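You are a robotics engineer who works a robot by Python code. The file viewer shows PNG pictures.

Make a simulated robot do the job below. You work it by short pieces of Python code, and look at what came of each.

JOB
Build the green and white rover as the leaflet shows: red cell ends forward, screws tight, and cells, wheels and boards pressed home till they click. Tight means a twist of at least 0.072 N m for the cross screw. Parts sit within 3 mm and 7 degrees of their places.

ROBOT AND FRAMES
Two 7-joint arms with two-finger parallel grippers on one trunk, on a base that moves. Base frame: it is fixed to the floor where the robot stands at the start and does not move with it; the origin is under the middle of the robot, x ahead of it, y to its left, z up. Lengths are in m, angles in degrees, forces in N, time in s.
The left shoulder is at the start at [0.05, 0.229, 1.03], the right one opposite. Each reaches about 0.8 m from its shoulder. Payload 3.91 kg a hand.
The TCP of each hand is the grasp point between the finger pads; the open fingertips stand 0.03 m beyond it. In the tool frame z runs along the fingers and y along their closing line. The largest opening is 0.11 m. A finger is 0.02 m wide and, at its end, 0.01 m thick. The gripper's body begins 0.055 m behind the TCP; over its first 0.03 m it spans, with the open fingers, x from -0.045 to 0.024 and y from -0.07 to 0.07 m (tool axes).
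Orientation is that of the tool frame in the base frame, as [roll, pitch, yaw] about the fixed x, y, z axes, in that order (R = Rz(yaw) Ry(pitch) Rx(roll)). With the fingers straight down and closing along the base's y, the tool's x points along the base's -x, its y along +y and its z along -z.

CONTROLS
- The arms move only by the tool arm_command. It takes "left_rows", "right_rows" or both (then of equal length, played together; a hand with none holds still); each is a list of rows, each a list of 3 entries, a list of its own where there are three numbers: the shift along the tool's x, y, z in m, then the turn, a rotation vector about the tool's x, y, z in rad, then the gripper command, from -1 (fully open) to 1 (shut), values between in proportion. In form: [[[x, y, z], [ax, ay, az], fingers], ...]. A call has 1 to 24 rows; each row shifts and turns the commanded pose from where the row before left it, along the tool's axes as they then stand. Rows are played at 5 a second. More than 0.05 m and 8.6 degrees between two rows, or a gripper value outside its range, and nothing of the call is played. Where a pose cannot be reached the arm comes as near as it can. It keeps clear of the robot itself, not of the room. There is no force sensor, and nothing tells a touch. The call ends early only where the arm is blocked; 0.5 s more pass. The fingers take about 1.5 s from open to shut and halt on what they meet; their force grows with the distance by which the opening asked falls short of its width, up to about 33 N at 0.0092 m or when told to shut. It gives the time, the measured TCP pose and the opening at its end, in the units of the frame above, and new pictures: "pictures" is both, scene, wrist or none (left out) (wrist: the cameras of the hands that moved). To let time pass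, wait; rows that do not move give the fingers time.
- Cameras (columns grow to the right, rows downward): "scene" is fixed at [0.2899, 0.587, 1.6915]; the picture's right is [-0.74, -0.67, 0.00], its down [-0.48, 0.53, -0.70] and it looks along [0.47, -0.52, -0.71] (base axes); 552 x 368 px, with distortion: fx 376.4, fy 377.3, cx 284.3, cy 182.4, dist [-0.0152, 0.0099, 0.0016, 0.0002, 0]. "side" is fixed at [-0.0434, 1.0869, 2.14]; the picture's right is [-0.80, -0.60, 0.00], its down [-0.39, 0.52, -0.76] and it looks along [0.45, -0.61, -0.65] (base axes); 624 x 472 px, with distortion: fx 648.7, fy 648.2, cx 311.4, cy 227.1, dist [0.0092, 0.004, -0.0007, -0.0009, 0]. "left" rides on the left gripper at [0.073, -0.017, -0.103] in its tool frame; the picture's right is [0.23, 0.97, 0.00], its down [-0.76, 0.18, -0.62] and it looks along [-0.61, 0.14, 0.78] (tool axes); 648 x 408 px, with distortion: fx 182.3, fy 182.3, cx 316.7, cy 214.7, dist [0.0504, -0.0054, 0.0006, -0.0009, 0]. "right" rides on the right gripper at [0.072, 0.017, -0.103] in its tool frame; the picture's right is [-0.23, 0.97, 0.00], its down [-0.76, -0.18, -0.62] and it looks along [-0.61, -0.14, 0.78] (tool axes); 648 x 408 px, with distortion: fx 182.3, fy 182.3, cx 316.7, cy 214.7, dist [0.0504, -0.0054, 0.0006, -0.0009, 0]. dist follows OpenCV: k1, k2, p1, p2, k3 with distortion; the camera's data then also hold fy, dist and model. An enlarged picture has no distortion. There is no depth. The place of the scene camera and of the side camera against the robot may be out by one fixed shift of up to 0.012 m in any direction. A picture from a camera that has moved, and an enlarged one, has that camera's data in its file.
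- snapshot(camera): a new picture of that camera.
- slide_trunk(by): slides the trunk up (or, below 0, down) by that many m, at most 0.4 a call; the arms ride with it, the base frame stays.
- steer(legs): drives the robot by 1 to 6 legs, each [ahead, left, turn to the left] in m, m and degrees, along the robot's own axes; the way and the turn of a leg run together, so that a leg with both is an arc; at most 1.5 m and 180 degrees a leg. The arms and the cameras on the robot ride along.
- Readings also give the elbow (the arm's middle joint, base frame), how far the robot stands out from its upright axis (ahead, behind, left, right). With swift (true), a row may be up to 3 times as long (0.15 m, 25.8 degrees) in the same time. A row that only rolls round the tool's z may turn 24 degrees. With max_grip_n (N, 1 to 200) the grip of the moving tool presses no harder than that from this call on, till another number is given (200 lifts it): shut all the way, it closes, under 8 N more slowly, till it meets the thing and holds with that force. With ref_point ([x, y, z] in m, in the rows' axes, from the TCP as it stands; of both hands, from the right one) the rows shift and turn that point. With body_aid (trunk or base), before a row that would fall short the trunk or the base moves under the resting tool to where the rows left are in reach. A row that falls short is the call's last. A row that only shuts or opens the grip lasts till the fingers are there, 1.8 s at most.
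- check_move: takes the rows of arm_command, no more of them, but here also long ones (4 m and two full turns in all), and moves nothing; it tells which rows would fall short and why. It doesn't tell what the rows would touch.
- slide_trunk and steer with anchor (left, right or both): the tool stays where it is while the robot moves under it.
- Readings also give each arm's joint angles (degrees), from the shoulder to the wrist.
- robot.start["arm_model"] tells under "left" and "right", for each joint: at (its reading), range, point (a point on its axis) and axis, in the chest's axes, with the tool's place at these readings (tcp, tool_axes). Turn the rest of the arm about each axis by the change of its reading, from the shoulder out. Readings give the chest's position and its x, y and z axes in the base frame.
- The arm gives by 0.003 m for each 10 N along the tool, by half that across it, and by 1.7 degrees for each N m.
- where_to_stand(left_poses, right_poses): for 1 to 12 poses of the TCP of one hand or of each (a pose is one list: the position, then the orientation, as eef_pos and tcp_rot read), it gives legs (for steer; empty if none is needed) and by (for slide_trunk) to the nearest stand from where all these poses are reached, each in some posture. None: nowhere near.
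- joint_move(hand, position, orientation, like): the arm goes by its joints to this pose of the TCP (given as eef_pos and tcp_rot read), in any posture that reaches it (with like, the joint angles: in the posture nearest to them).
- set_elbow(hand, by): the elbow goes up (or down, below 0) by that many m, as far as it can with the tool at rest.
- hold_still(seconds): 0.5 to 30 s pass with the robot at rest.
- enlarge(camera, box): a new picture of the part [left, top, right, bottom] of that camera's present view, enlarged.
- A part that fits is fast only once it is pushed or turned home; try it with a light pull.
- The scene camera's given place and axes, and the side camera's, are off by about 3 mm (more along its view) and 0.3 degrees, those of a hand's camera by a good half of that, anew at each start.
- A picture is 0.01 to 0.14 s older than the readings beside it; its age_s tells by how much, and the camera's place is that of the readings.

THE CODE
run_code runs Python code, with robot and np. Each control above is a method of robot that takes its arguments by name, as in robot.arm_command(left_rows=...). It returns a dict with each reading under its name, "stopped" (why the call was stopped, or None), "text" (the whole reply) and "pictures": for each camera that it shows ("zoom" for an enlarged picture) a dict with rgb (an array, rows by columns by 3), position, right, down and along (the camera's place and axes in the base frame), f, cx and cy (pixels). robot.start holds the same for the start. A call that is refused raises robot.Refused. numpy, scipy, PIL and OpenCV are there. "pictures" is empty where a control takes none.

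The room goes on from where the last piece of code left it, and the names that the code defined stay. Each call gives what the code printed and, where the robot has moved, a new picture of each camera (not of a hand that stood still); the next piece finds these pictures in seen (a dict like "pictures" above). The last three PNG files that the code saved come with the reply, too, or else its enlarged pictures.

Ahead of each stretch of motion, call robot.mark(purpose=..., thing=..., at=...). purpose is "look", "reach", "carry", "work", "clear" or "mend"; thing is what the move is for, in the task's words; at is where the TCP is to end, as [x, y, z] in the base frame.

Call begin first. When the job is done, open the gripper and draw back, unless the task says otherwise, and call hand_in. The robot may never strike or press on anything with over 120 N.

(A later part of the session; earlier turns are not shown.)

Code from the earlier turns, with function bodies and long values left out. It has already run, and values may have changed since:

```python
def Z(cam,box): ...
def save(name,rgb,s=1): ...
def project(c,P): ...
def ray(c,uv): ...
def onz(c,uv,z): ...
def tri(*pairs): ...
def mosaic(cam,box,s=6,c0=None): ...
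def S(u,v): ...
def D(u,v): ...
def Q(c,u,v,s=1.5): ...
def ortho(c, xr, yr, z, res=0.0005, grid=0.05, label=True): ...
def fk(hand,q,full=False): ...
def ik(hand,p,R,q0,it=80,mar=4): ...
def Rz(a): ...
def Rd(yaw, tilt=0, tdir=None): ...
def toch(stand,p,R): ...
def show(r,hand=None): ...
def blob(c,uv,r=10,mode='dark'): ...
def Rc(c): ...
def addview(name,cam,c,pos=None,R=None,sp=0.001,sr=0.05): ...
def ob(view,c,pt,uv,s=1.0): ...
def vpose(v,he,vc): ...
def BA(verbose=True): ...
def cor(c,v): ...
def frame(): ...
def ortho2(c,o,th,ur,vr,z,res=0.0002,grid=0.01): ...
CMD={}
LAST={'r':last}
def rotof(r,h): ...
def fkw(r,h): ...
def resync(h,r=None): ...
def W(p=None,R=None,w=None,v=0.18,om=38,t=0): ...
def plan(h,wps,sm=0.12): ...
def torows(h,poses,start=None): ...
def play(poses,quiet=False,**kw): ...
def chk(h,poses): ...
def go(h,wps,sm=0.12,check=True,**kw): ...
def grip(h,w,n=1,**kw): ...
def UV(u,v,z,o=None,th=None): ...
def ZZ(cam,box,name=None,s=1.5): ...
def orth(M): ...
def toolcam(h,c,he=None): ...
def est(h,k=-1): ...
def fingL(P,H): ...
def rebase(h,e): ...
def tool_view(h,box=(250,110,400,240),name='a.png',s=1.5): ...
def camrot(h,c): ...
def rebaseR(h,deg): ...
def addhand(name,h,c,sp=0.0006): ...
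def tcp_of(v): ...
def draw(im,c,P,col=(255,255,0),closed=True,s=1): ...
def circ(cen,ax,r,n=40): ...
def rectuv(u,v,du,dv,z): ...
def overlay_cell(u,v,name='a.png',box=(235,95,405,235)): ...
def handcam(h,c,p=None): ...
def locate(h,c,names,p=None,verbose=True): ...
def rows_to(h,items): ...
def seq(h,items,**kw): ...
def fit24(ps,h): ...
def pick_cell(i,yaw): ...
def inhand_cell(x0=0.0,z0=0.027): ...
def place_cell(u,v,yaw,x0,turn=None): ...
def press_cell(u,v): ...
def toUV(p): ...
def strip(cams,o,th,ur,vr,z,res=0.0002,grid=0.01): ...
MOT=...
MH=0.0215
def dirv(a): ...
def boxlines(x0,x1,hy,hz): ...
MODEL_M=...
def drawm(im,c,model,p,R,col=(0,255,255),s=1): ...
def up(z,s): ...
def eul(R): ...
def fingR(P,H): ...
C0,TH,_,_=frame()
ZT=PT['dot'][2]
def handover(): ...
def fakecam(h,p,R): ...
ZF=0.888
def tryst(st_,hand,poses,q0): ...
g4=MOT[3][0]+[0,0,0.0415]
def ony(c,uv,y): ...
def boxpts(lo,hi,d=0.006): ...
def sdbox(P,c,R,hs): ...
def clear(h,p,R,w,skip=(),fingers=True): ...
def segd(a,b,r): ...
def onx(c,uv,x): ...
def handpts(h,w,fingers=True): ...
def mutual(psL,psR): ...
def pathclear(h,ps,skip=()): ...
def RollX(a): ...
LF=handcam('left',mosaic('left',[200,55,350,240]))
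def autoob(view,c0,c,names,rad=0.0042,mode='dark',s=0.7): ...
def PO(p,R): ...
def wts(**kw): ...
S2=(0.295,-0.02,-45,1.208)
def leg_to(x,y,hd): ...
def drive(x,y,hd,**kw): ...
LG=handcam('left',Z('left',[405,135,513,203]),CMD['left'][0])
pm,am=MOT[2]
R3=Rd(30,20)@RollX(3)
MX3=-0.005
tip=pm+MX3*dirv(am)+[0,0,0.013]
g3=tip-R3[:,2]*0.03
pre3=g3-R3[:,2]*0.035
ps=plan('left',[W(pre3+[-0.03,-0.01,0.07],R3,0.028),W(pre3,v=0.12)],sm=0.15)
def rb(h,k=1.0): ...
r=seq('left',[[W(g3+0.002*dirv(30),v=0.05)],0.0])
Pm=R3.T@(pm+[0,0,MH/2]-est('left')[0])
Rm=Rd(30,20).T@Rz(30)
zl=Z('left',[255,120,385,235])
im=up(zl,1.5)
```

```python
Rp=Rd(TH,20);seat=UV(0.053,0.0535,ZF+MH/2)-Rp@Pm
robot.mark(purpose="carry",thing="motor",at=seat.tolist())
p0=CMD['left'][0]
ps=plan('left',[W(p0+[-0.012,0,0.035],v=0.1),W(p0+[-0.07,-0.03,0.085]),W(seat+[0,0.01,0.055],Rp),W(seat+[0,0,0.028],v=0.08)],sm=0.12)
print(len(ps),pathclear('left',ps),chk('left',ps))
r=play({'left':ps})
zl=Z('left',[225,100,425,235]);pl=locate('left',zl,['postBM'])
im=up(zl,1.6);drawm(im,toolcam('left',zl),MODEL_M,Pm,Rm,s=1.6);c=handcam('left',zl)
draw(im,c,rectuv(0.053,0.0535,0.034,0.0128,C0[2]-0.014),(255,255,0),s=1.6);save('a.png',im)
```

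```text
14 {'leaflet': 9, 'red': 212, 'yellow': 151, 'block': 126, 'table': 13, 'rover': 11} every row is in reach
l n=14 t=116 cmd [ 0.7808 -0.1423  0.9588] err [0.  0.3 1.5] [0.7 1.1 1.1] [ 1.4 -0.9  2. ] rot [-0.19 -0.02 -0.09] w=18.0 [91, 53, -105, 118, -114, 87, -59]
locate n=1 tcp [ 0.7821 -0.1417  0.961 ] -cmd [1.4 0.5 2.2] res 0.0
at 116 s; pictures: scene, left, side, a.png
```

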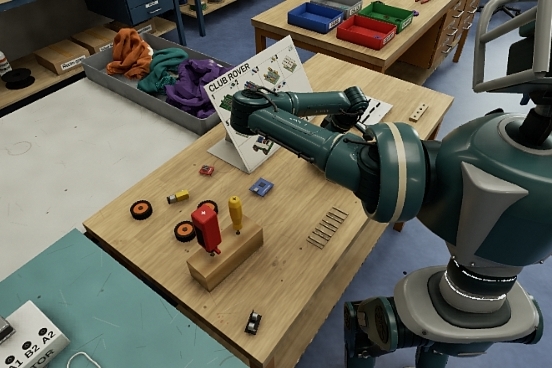

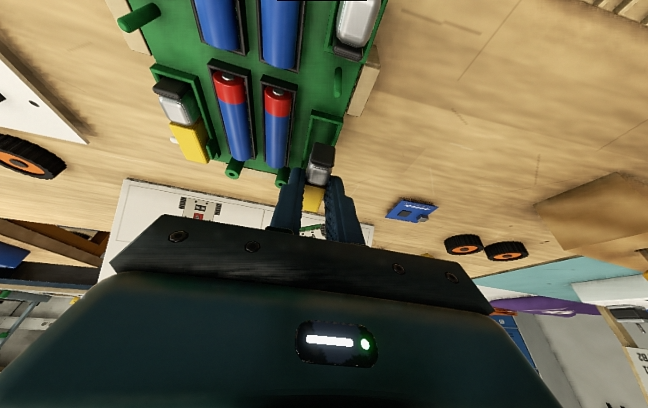

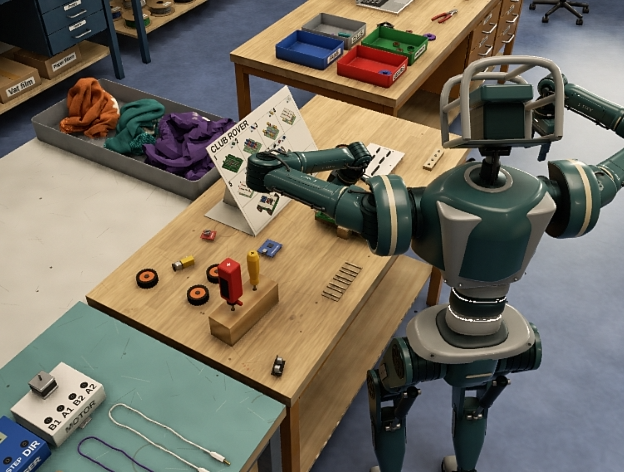

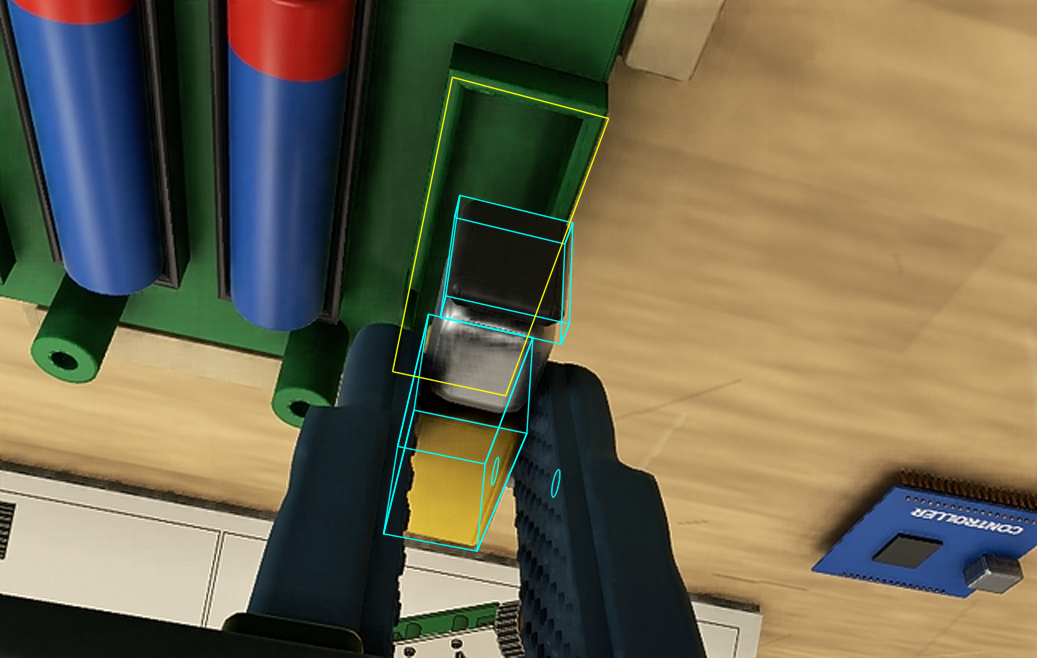

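```python
rebase('left',[0.0012,0.0004,0.0018])
r=go('left',[W(seat+[0,0,0.014],v=0.04),W(seat+[0,0,-0.0015],v=0.02)],sm=0.08,check=False)
zl=Z('left',[225,100,425,235]);pl=locate('left',zl,['postBM']);print('above seat',(pl-seat)*1e3)
im=up(zl,1.6);c=handcam('left',zl,pl);drawm(im,c,MODEL_M,UV(0.053,0.0535,ZF+MH/2),Rz(TH),s=1.6);save('a.png',im[:620,:750])
```

```text
l n=8 t=118 cmd [ 0.7808 -0.1423  0.9293] err [-0.2 -0.9  4.8] [-0.5  0.2  4.3] [-0.1  0.   3.7] rot [-0.28 -0.03  0.18] w=17.8 [87, 52, -106, 117, -118, 84, -58]
Traceback (most recent call last):
  File "code69", line 4, in <module>
    zl=Z('left',[225,100,425,235]);pl=locate('left',zl,['postBM']);print('above seat',(pl-seat)*1e3)
                                      ~~~~~~^^^^^^^^^^^^^^^^^^^^^^
  File "code27", line 10, in locate
    s=least_squares(res,np.zeros(4),x_scale=[1e-3]*3+[0.1])
  File "code27", line 9, in res
    return np.r_[np.concatenate([(project(d,P)[0]-uv)/0.5 for P,uv in obs]),x[:3]/0.003,x[3]/0.1]
                 ~~~~~~~~~~~~~~^^^^^^^^^^^^^^^^^^^^^^^^^^^^^^^^^^^^^^^^^^^^
ValueError: need at least one array to concatenate
at 118 s; pictures: scene, left, side, 333_zoom.png
```

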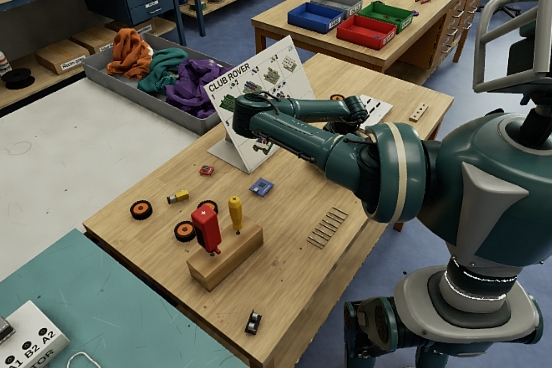

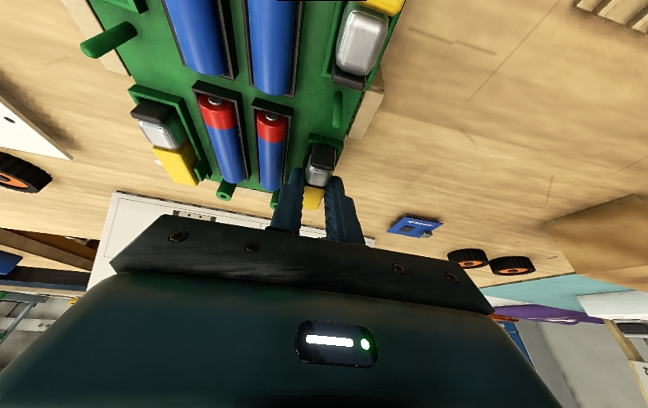

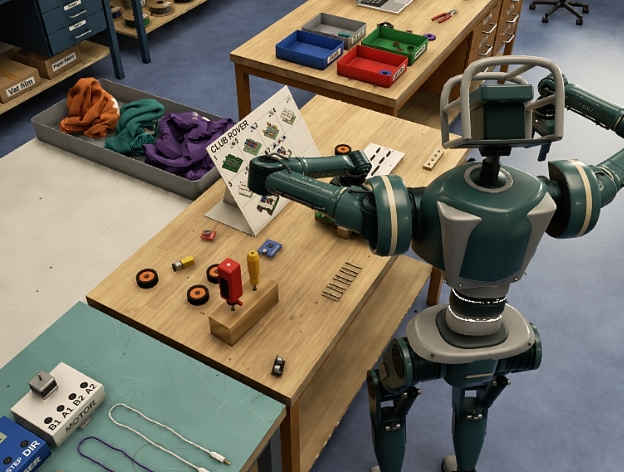

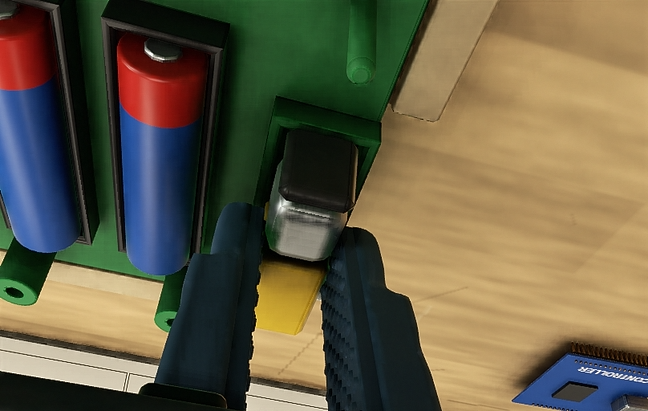

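```python
zb_=Z('left',[200,100,362,220]);pl=locate('left',zb_,['postBM']);print('above seat',(pl-seat)*1e3)
zl=Z('left',[275,125,365,220]);im=up(zl,1.8);c=handcam('left',zl,pl);drawm(im,c,MODEL_M,UV(0.053,0.0535,ZF+MH/2),Rz(TH),s=1.8);draw(im,c,rectuv(0.053,0.0535,0.034,0.0128,C0[2]-0.014),(255,255,0),s=1.8)
im2=up(zl,1.8);drawm(im2,toolcam('left',zl),MODEL_M,Pm,Rm,s=1.8)
save('a.png',np.concatenate([im[:,300:850],im2[:,300:850]],1))
s1=Z('side',[310,185,400,250]);s2=Z('scene',[300,125,392,190]);save('b.png',np.concatenate([s1['rgb'][:360],s2['rgb'][:360]],1))
```

```text
locate n=1 tcp [ 0.7817 -0.1426  0.9355] -cmd [ 0.9 -0.4  6.2] res 0.0
above seat [ 0.9146 -0.36    4.6976]
at 118 s; pictures: a.png, b.png
```

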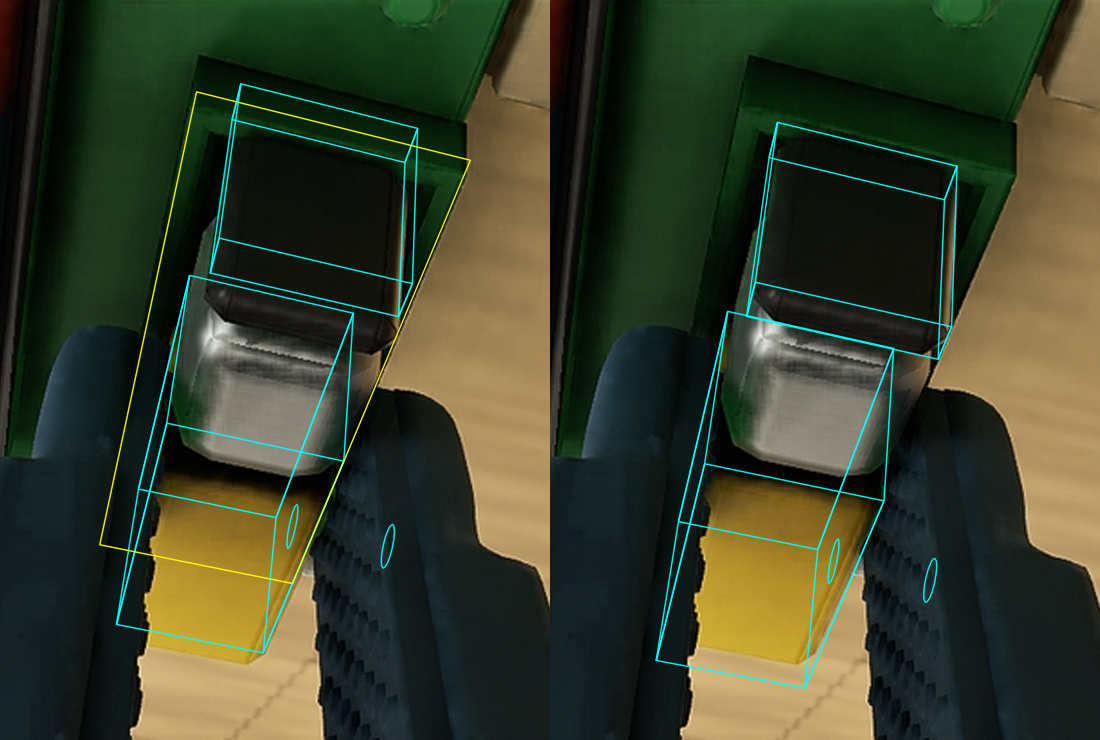

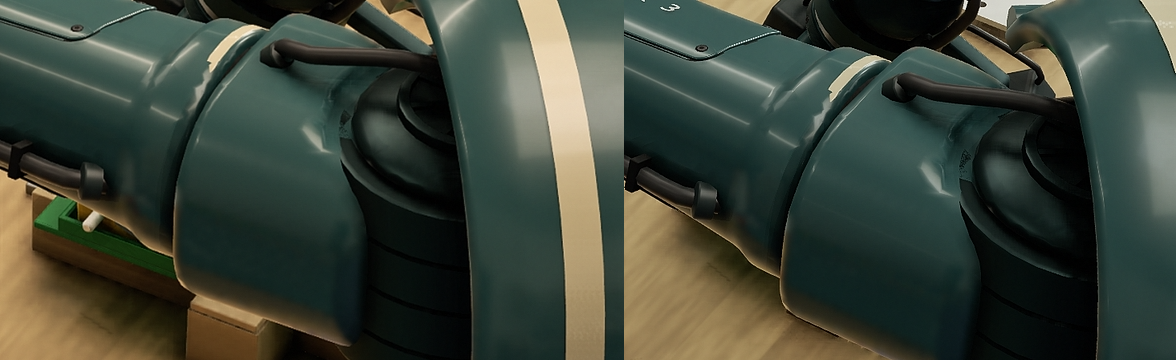

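```python
robot.mark(purpose="mend",thing="motor",at=seat.tolist())
du=dirv(TH)*0.0013
r=go('left',[W(seat+du+[0,0,0.003],v=0.02),W(seat+du+[0,0,-0.002],v=0.015)],sm=0.06,check=False)
zb_=Z('left',[200,100,362,220]);pl=locate('left',zb_,['postBM']);print('above seat',(pl-seat)*1e3)
zl=Z('left',[275,125,365,220]);im=up(zl,1.8);c=handcam('left',zl,pl);drawm(im,c,MODEL_M,UV(0.053,0.0535,ZF+MH/2),Rz(TH),s=1.8);draw(im,c,rectuv(0.053,0.0535,0.034,0.0128,C0[2]-0.014),(255,255,0),s=1.8)
im2=up(zl,1.8);drawm(im2,toolcam('left',zl),MODEL_M,Pm,Rm,s=1.8)
save('a.png',np.concatenate([im[:,300:850],im2[:,300:850]],1))
```

```text
l n=4 t=119 cmd [ 0.7821 -0.1421  0.9288] err [-1.4 -1.2  4.9] [-0.8 -0.3  4. ] [-1.3 -0.1  3.9] rot [-0.2   0.08  0.01] w=17.8 [87, 52, -106, 117, -118, 84, -58]
locate n=1 tcp [ 0.7821 -0.1428  0.9349] -cmd [-0.  -0.6  6.1] res 0.0
above seat [ 1.2802 -0.5037  4.1472]
at 119 s; pictures: scene, side, a.png
```

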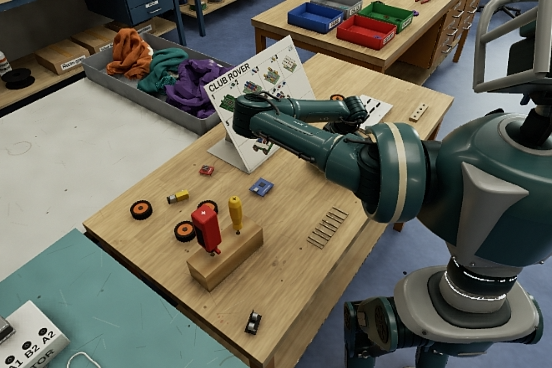

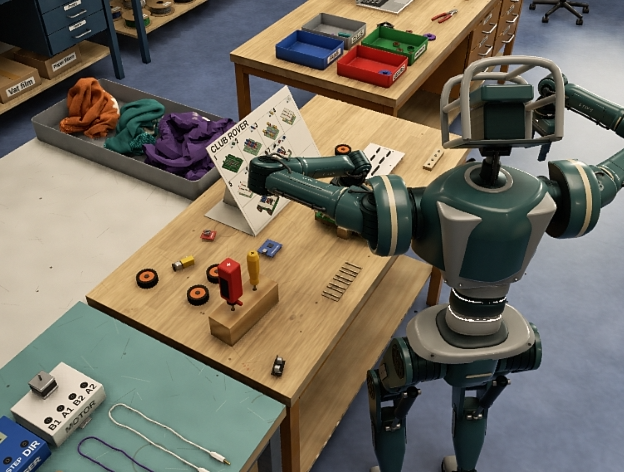

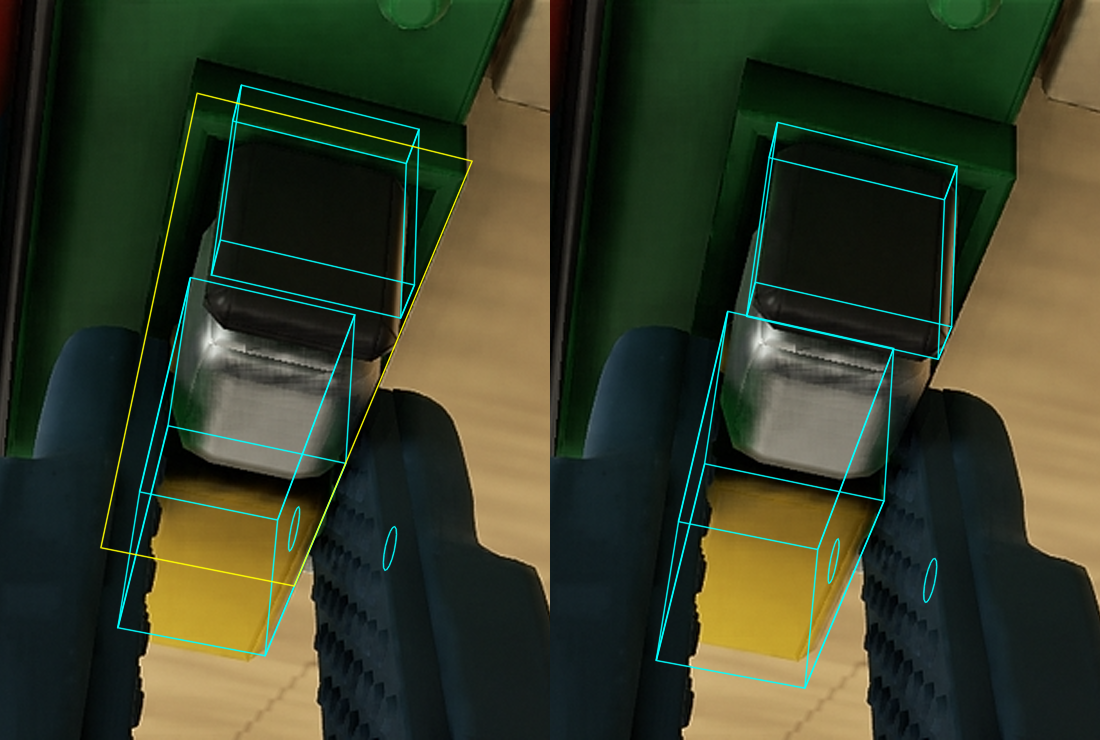

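```python
R25=Rd(TH,25);seat2=seat+Rp@[0,0,0.026]-R25@[0,0,0.026]
u1=dirv(TH)
r=go('left',[W(seat+0.0013*u1+[0,0,0.0055],v=0.02),W(seat+0.0028*u1+[0,0,0.0055],t=0.3),W(seat2+0.0022*u1+[0,0,-0.001],R25,t=0.7)],sm=0.06,check=False)
zb_=Z('left',[200,100,362,220]);pl=locate('left',zb_,['postBM']);print('above seat',(pl-seat2)*1e3)
zl=Z('left',[275,125,365,220]);im=up(zl,1.8);c=handcam('left',zl,pl);drawm(im,c,MODEL_M,UV(0.053,0.0535,ZF+MH/2),Rz(TH),s=1.8);draw(im,c,rectuv(0.053,0.0535,0.034,0.0128,C0[2]-0.014),(255,255,0),s=1.8)
save('a.png',np.concatenate([im[:,300:850],up(zl,1.8)[:,300:850]],1))
```

```text
l n=8 t=121 cmd [ 0.7809 -0.1422  0.9289] err [-0.8 -1.5  4.8] [-0.4 -0.5  4.1] [ 0.2 -1.6  4.1] rot [-0.16 -0.22  0.29] w=17.8 [87, 50, -108, 118, -123, 88, -54]
locate n=1 tcp [ 0.7817 -0.1433  0.9353] -cmd [ 0.8 -1.1  6.4] res 0.0
above seat [ 3.0257 -0.8484  5.405 ]
at 121 s; pictures: scene, left, side, a.png
```

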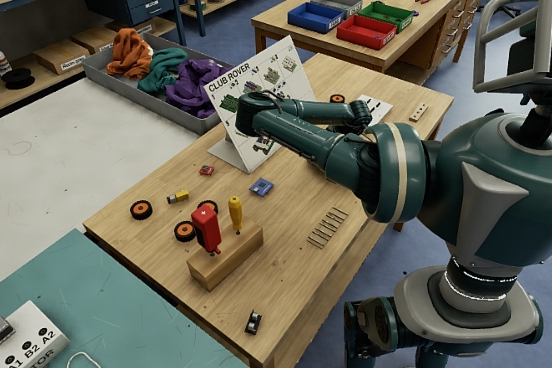

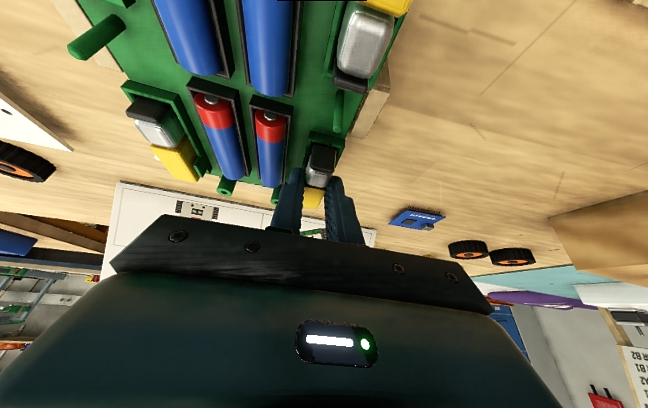

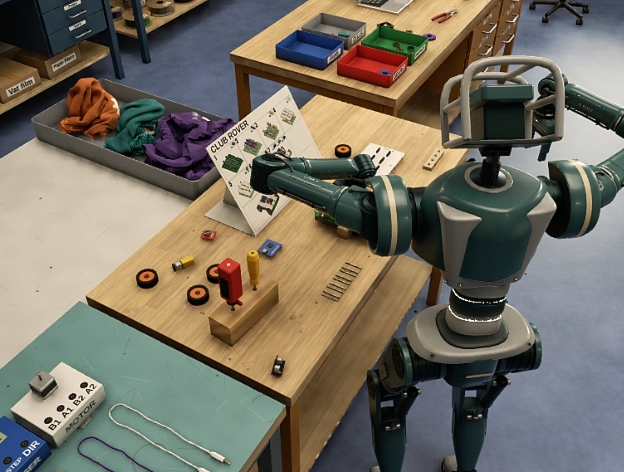

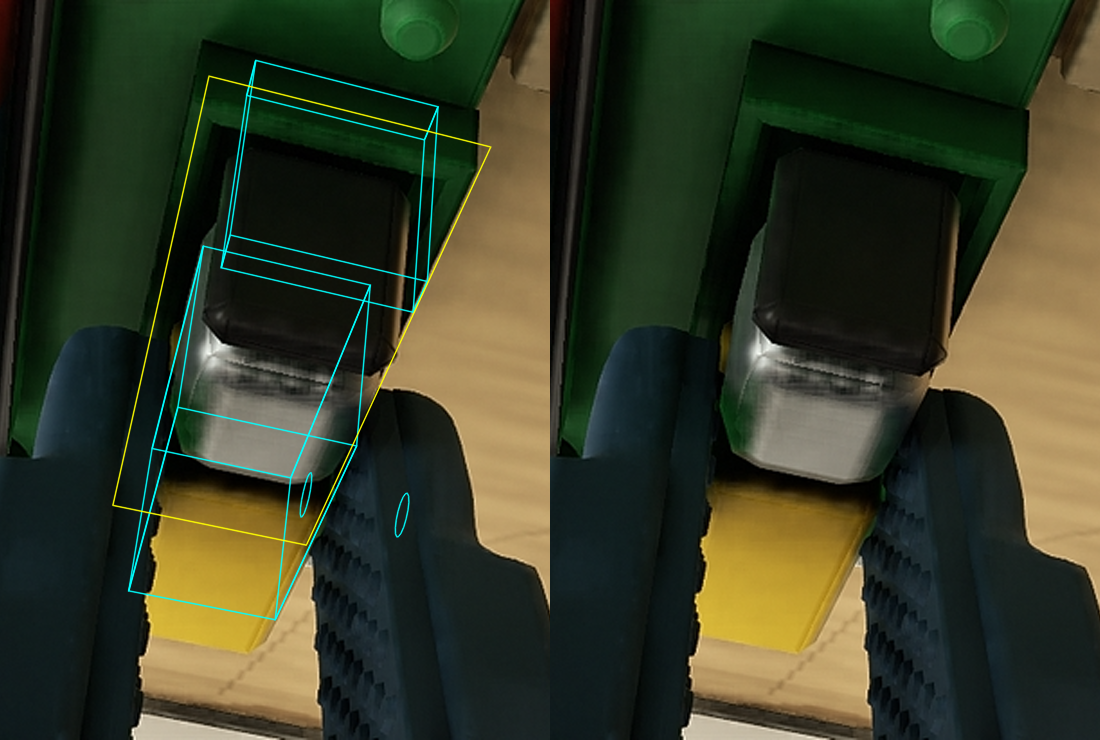

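```python
LH=handcam('left',mosaic('left',[110,60,400,215]))
a=ortho2(LH,C0,TH,(0.0,0.12),(-0.075,0.075),0.9093,res=0.00018);b=ortho2(LH,C0,TH,(0.0,0.12),(-0.075,0.075),0.8955,res=0.00018)
save('a.png',np.concatenate([a,b],1))
```

```text
at 121 s; pictures: a.png
```

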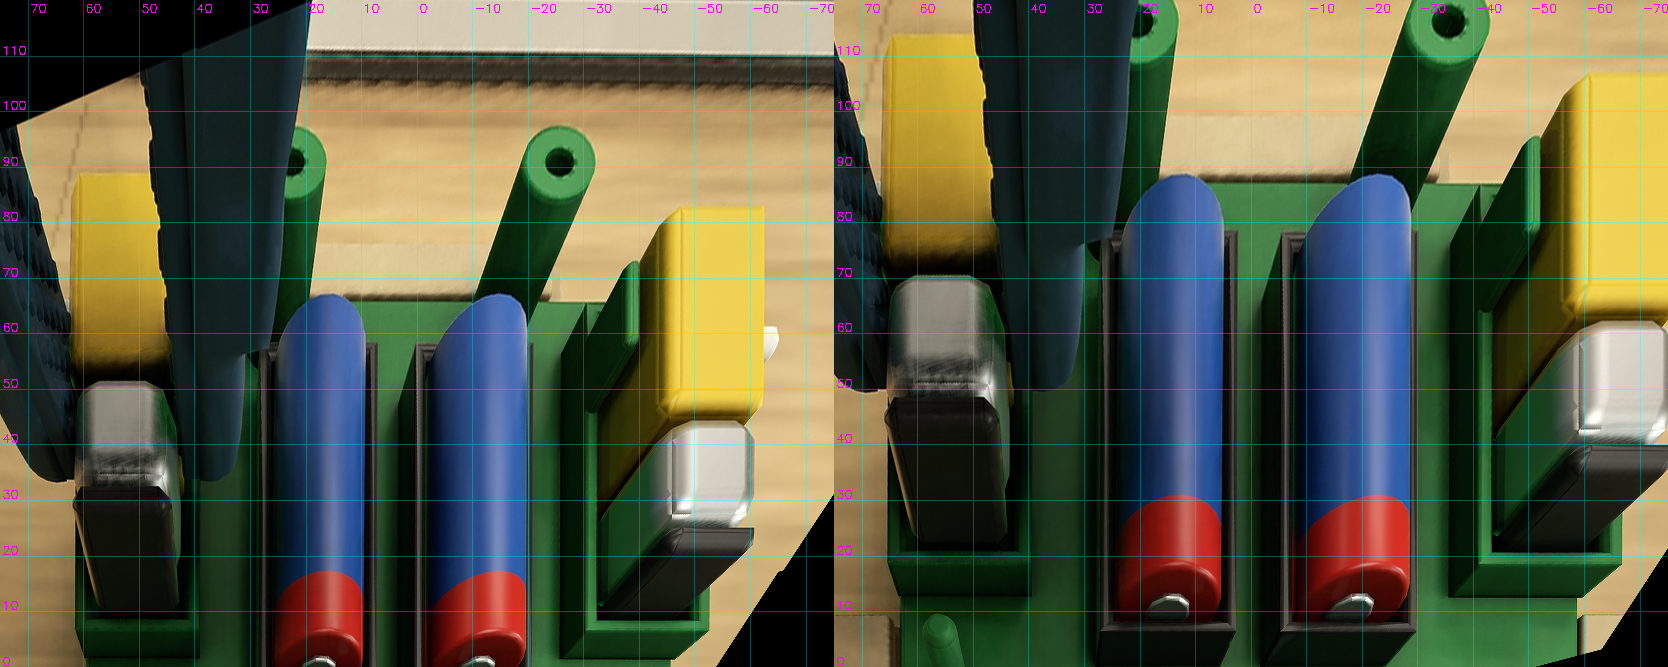

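```python
p=CMD['left'][0]
r=seq('left',[[W(p+[-0.001,0,0.004],v=0.03)],0.026])
LH=handcam('left',mosaic('left',[110,60,400,215]))
a=ortho2(LH,C0,TH,(0.0,0.12),(-0.075,0.075),0.9093,res=0.00018)
save('a.png',a)
```

```text
l n=3 t=122 cmd [ 0.7799 -0.1422  0.9329] err [-1.7  0.5 -0.6] [-1.  -0.4 -1.6] [ 1.3 -0.1 -0.5] rot [0.07 0.21 0.22] w=25.7 [88, 50, -109, 118, -122, 87, -54]
at 122 s; pictures: scene, left, side, a.png
```

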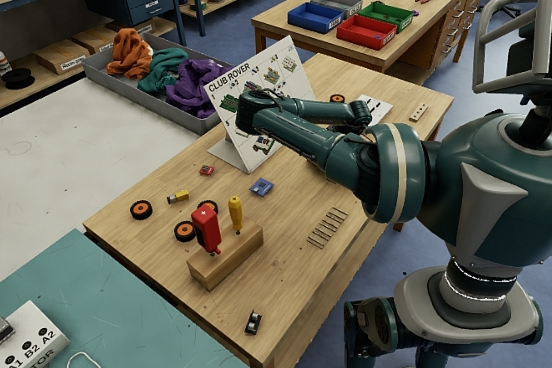

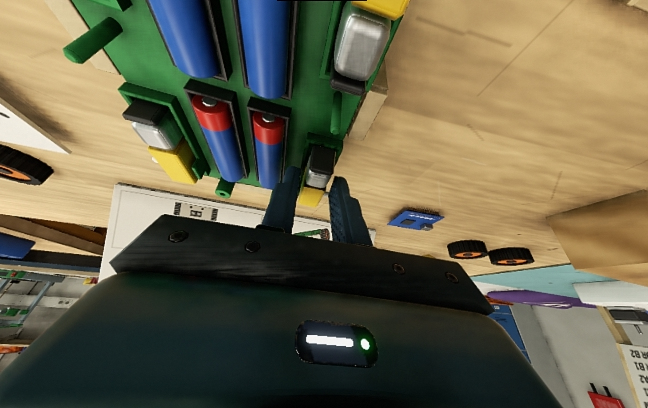

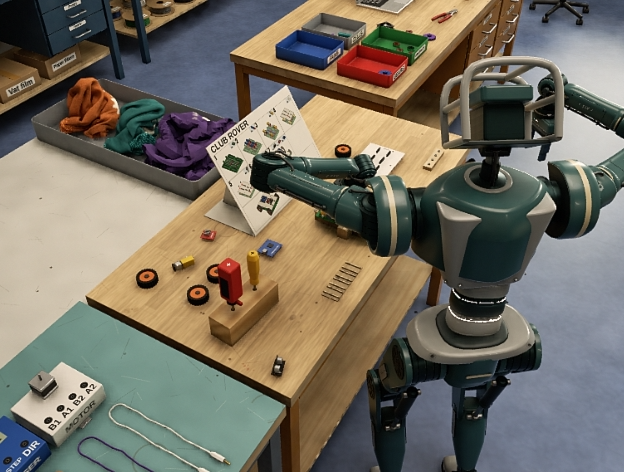

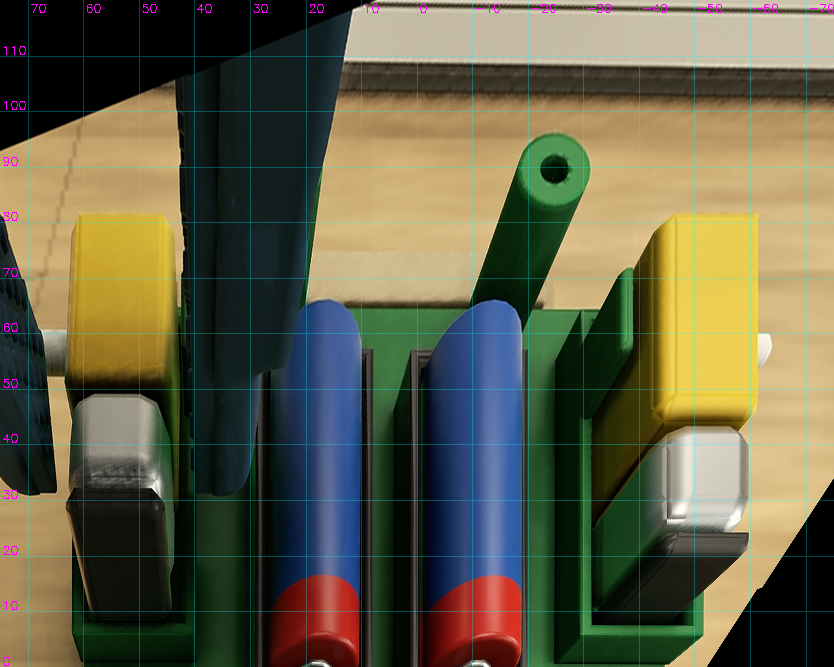

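```python
p=CMD['left'][0].copy()+[0,0,-0.0015]
r=seq('left',[[W(p,v=0.02)],0.0,[W(p+[0,0,0.003],v=0.02),W(p+0.003*u1+[0,0,0.003],v=0.012)]])
LH=handcam('left',mosaic('left',[110,60,400,215]))
a=ortho2(LH,C0,TH,(0.0,0.10),(-0.075,0.075),0.9093,res=0.00018);b=ortho2(LH,C0,TH,(0.0,0.10),(0.0,0.075),0.8955,res=0.00018)
save('a.png',np.concatenate([a,b],1))
```

```text
l n=6 t=124 cmd [ 0.7829 -0.1419  0.9344] err [-2.   0.7  0.2] [-1.4 -0.7 -1. ] [-1.3  1.5 -0. ] rot [-0.03  0.3   0.18] w=18.0 [89, 50, -109, 118, -121, 87, -54]
at 124 s; pictures: scene, left, side, a.png
```

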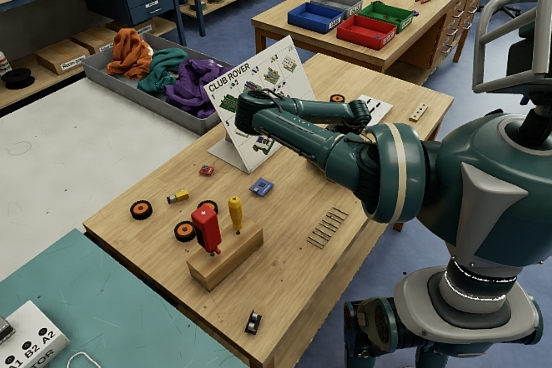

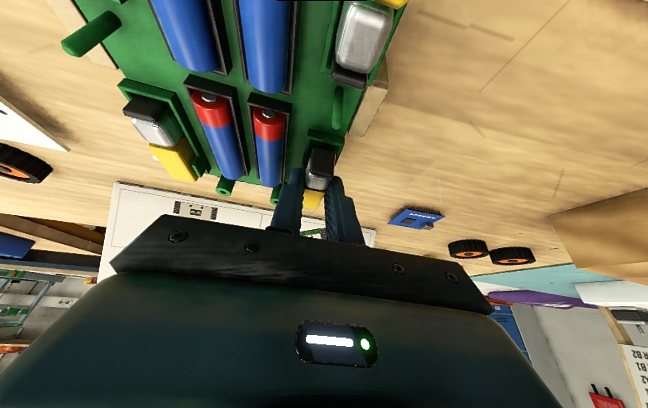

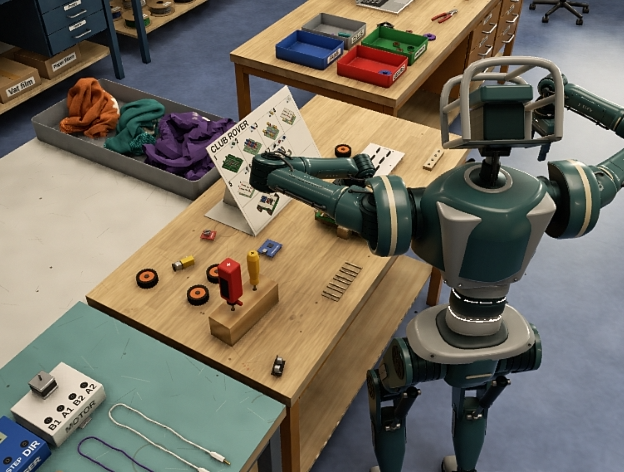

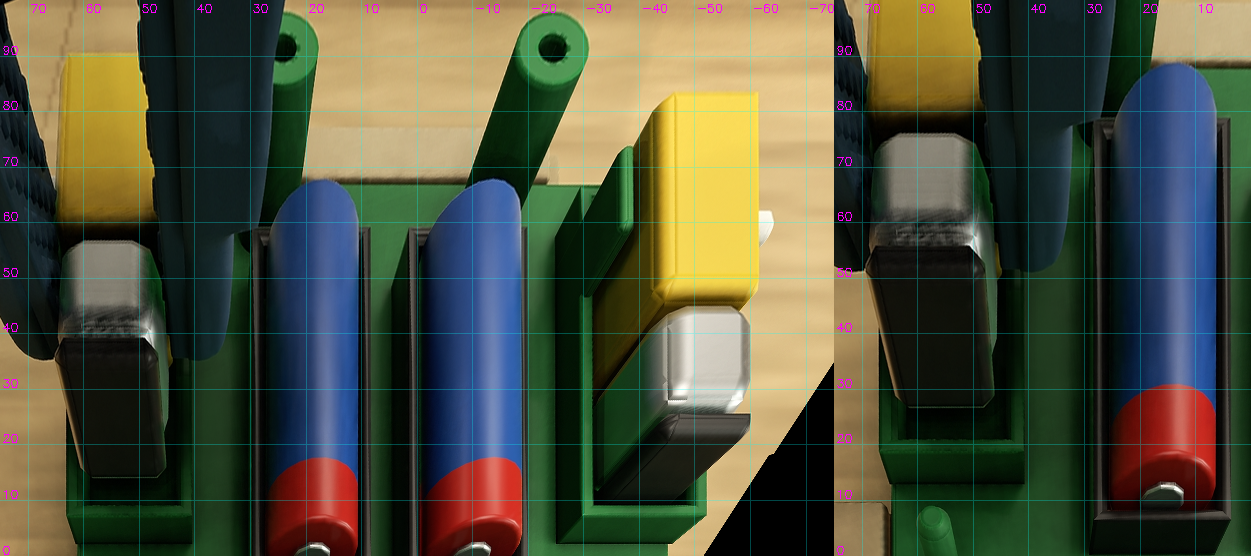

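```python
p,R=CMD['left'];R28=Rd(TH,28);tipn=p+R@[0,0,0.026]+[0,0,-0.007]-0.0006*u1
r=seq('left',[[W(tipn-R28@[0,0,0.026],R28,t=0.8)]])
LH=handcam('left',mosaic('left',[110,60,400,215]))
a=ortho2(LH,C0,TH,(0.0,0.10),(-0.075,0.075),0.9093,res=0.00018)
save('a.png',a)
```

```text
l n=5 t=125 cmd [ 0.7811 -0.1421  0.9268] err [-1.  -0.7  1. ] [-1.1 -1.   0.9] [-0.9 -0.9  0.2] rot [ 0.02 -0.2   0.28] w=18.0 [88, 48, -110, 119, -125, 89, -51]
at 125 s; pictures: scene, left, side, a.png
```

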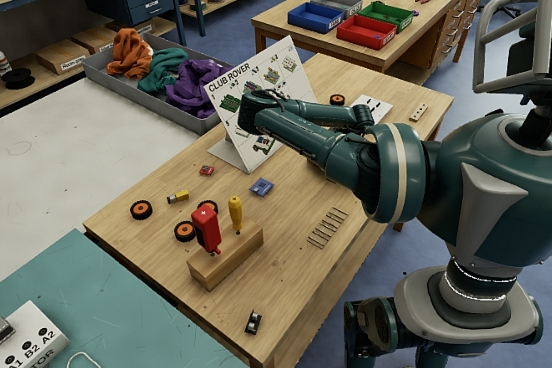

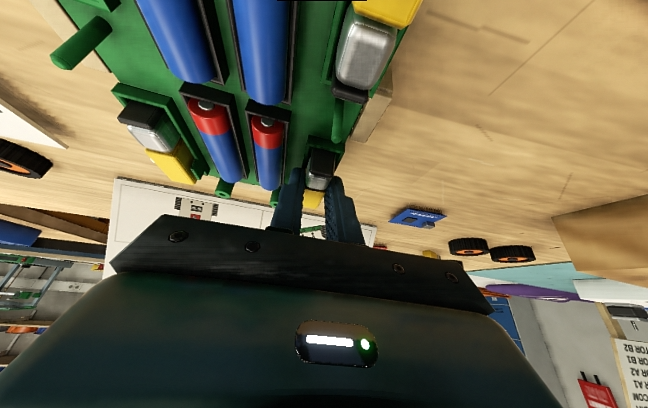

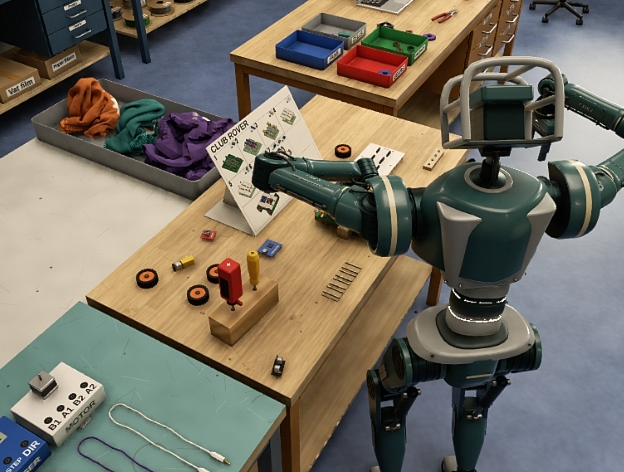

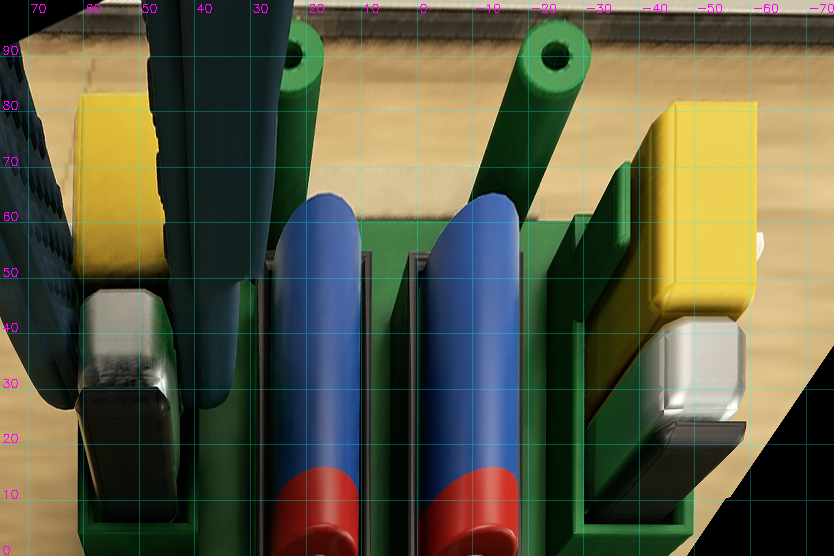

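```python
robot.mark(purpose="clear",thing="motor",at=CMD['left'][0].tolist())
r=seq('left',[0.026])
LH=handcam('left',mosaic('left',[110,60,400,215]))
save('a.png',ortho2(LH,C0,TH,(0.0,0.10),(-0.075,0.075),0.9093,res=0.00018))
```

```text
l n=1 t=126 cmd [ 0.7811 -0.1421  0.9268] err [-2.1  0.8  0.6] [-2.1 -0.8 -1.1] [-2.3 -0.9 -1. ] rot [ 0.04 -0.4   0.28] w=25.9 [88, 48, -110, 119, -125, 89, -51]
at 126 s; pictures: scene, left, side, a.png
```

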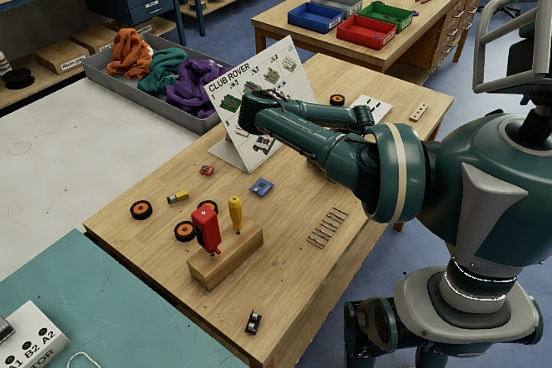

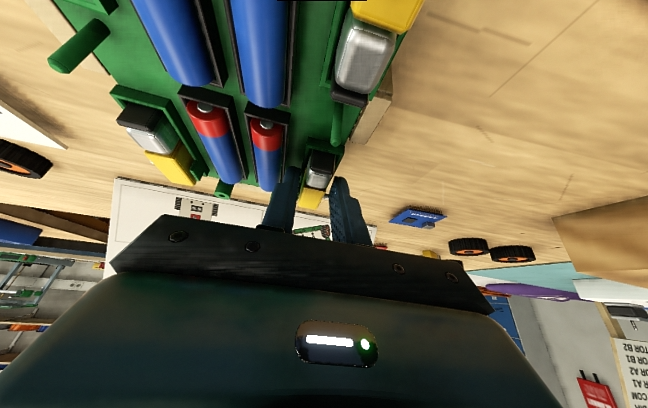

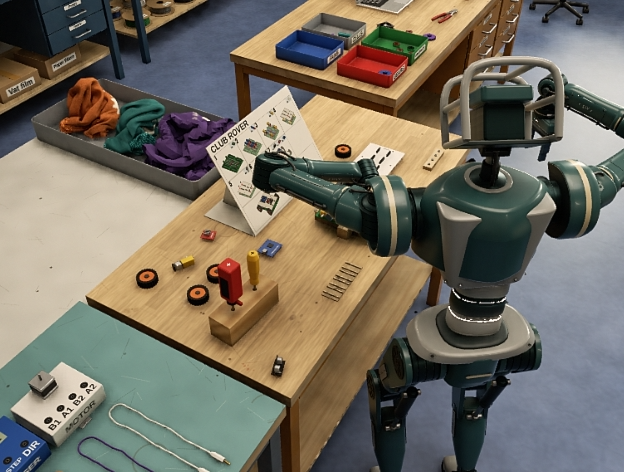

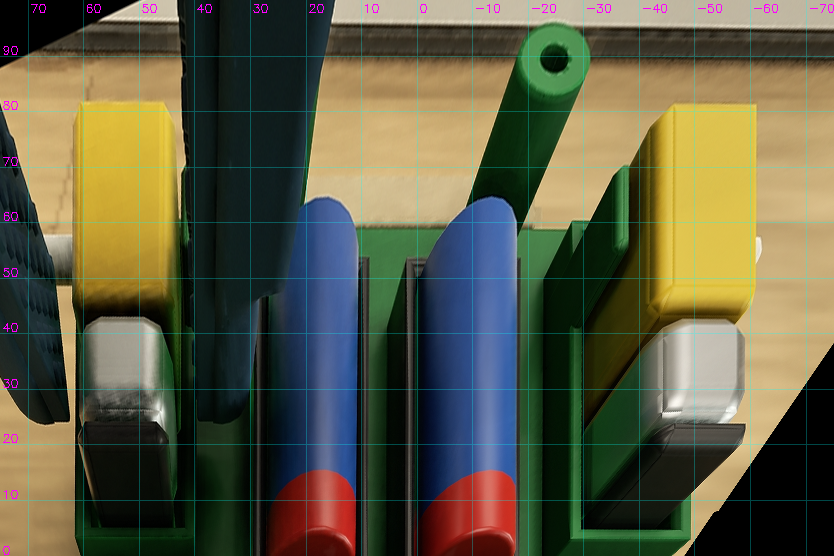

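```python
rb('left',0.6)
MOT[3]=(MOT[3][0]-0.001*dirv(248.4+90),248.8)
pm,am=MOT[3];R4=Rd(am-180);g4=pm-0.0005*dirv(am)+[0,0,MH-0.010+0.03];p0=CMD['left'][0]
robot.mark(purpose="reach",thing="motor",at=g4.tolist())
ps=plan('left',[W(p0+[-0.005,0,0.05],v=0.12),W([0.92,0.13,1.0],Rd(50,5),0.034),W(g4+[0,0,0.055],R4)],sm=0.15)
print(len(ps),pathclear('left',ps),chk('left',ps))
r=play({'left':ps});print(r['left_elbow'])
def armclear(r,h='left'):
    p,R,pts,ax=fk(h,r[h+'_joint angles'],True);A=np.array(r['chest axes']).T;P=pts@A.T+r['chest position']
    return segd(P[1],P[3],0.06),segd(P[3],P[5],0.06)
print(armclear(r))
zl=Z('left',[235,90,405,225]);im=up(zl,1.5);drawm(im,handcam('left',zl),MODEL_M,pm+[0,0,MH/2],Rz(am),s=1.5);save('a.png',im)
```

```text
18 {'leaflet': 87, 'red': 154, 'yellow': 114, 'block': 115, 'table': 51, 'rover': -16} every row is in reach
l n=18 t=130 cmd [1.0314 0.2438 0.9456] err [-1.2 -0.7 -1. ] [-0.4 -0.7 -1.3] [-1.6 -0.5 -2.1] rot [ 0.17  0.15 -0.2 ] w=34.0 [86, 87, -102, 57, -81, 76, -96]
[0.7399, 0.2996, 1.2009]
({'red': 63, 'yellow': 98, 'leaflet': 380, 'table': 294}, {'red': 50, 'yellow': 83, 'leaflet': 154, 'table': 225})
at 130 s; pictures: scene, left, side, a.png
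```

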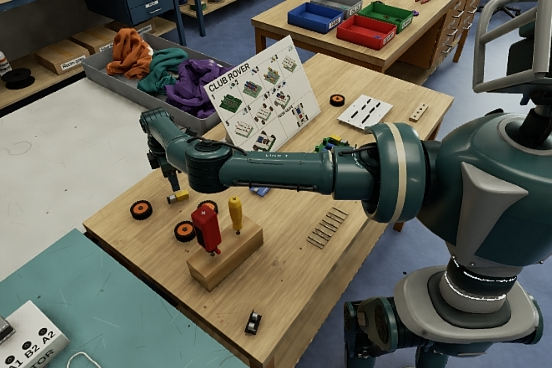

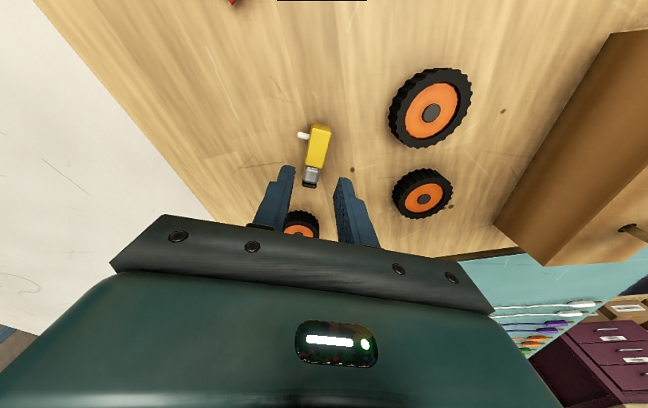

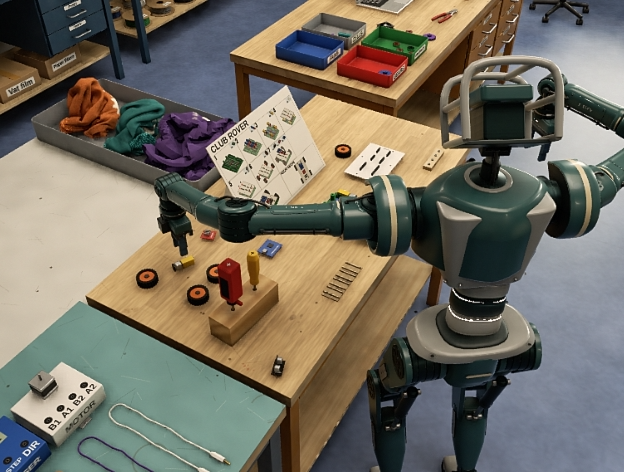

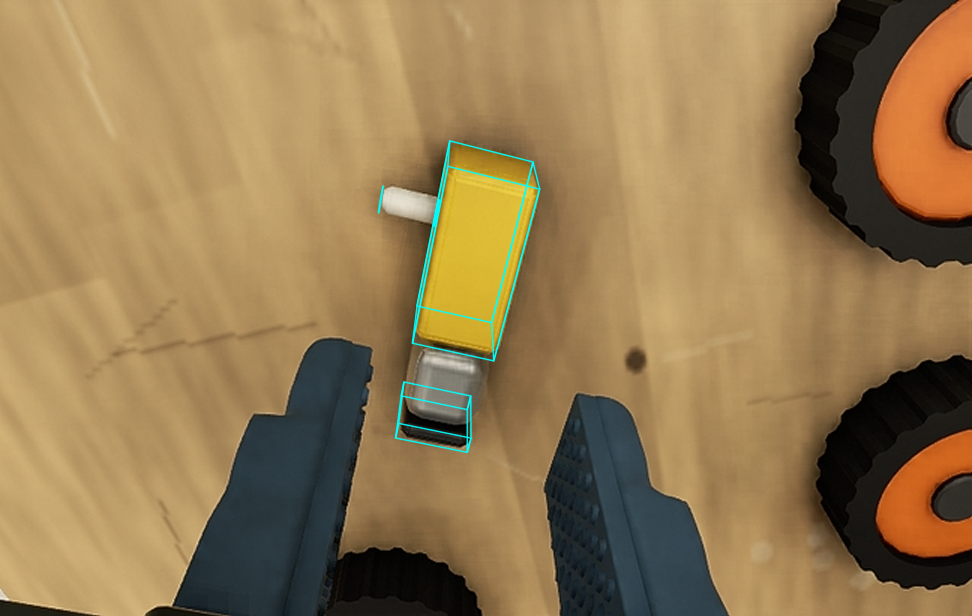

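```python
LW=handcam('left',mosaic('left',[370,50,490,230]))
rb('left')
r=seq('left',[[W(g4+[0,0,0.02],v=0.1),W(g4,v=0.05)],0.0]);print(r['left_elbow'],armclear(r))
Pm=R4.T@(pm+[0,0,MH/2]-est('left')[0]);Pm[1]=0;Rm=R4.T@Rz(am);print(Pm)
zl=Z('left',[255,120,385,235]);im=up(zl,1.5);drawm(im,toolcam('left',zl),MODEL_M,Pm,Rm,s=1.5);save('a.png',im[:,200:800])
```

```text
l n=6 t=132 cmd [1.0314 0.2438 0.8906] err [0.5 1.  1. ] [1.  1.7 0.7] [ 1.  -0.6  0.7] rot [0.22 0.02 0.3 ] w=17.9 [77, 82, -105, 52, -74, 68, -99]
[0.753, 0.2839, 1.1932] ({'red': 53, 'yellow': 84, 'leaflet': 358, 'table': 283}, {'red': 35, 'yellow': 63, 'leaflet': 151, 'table': 172})
[0.0015 0.     0.0315]
at 132 s; pictures: scene, left, side, a.png
```

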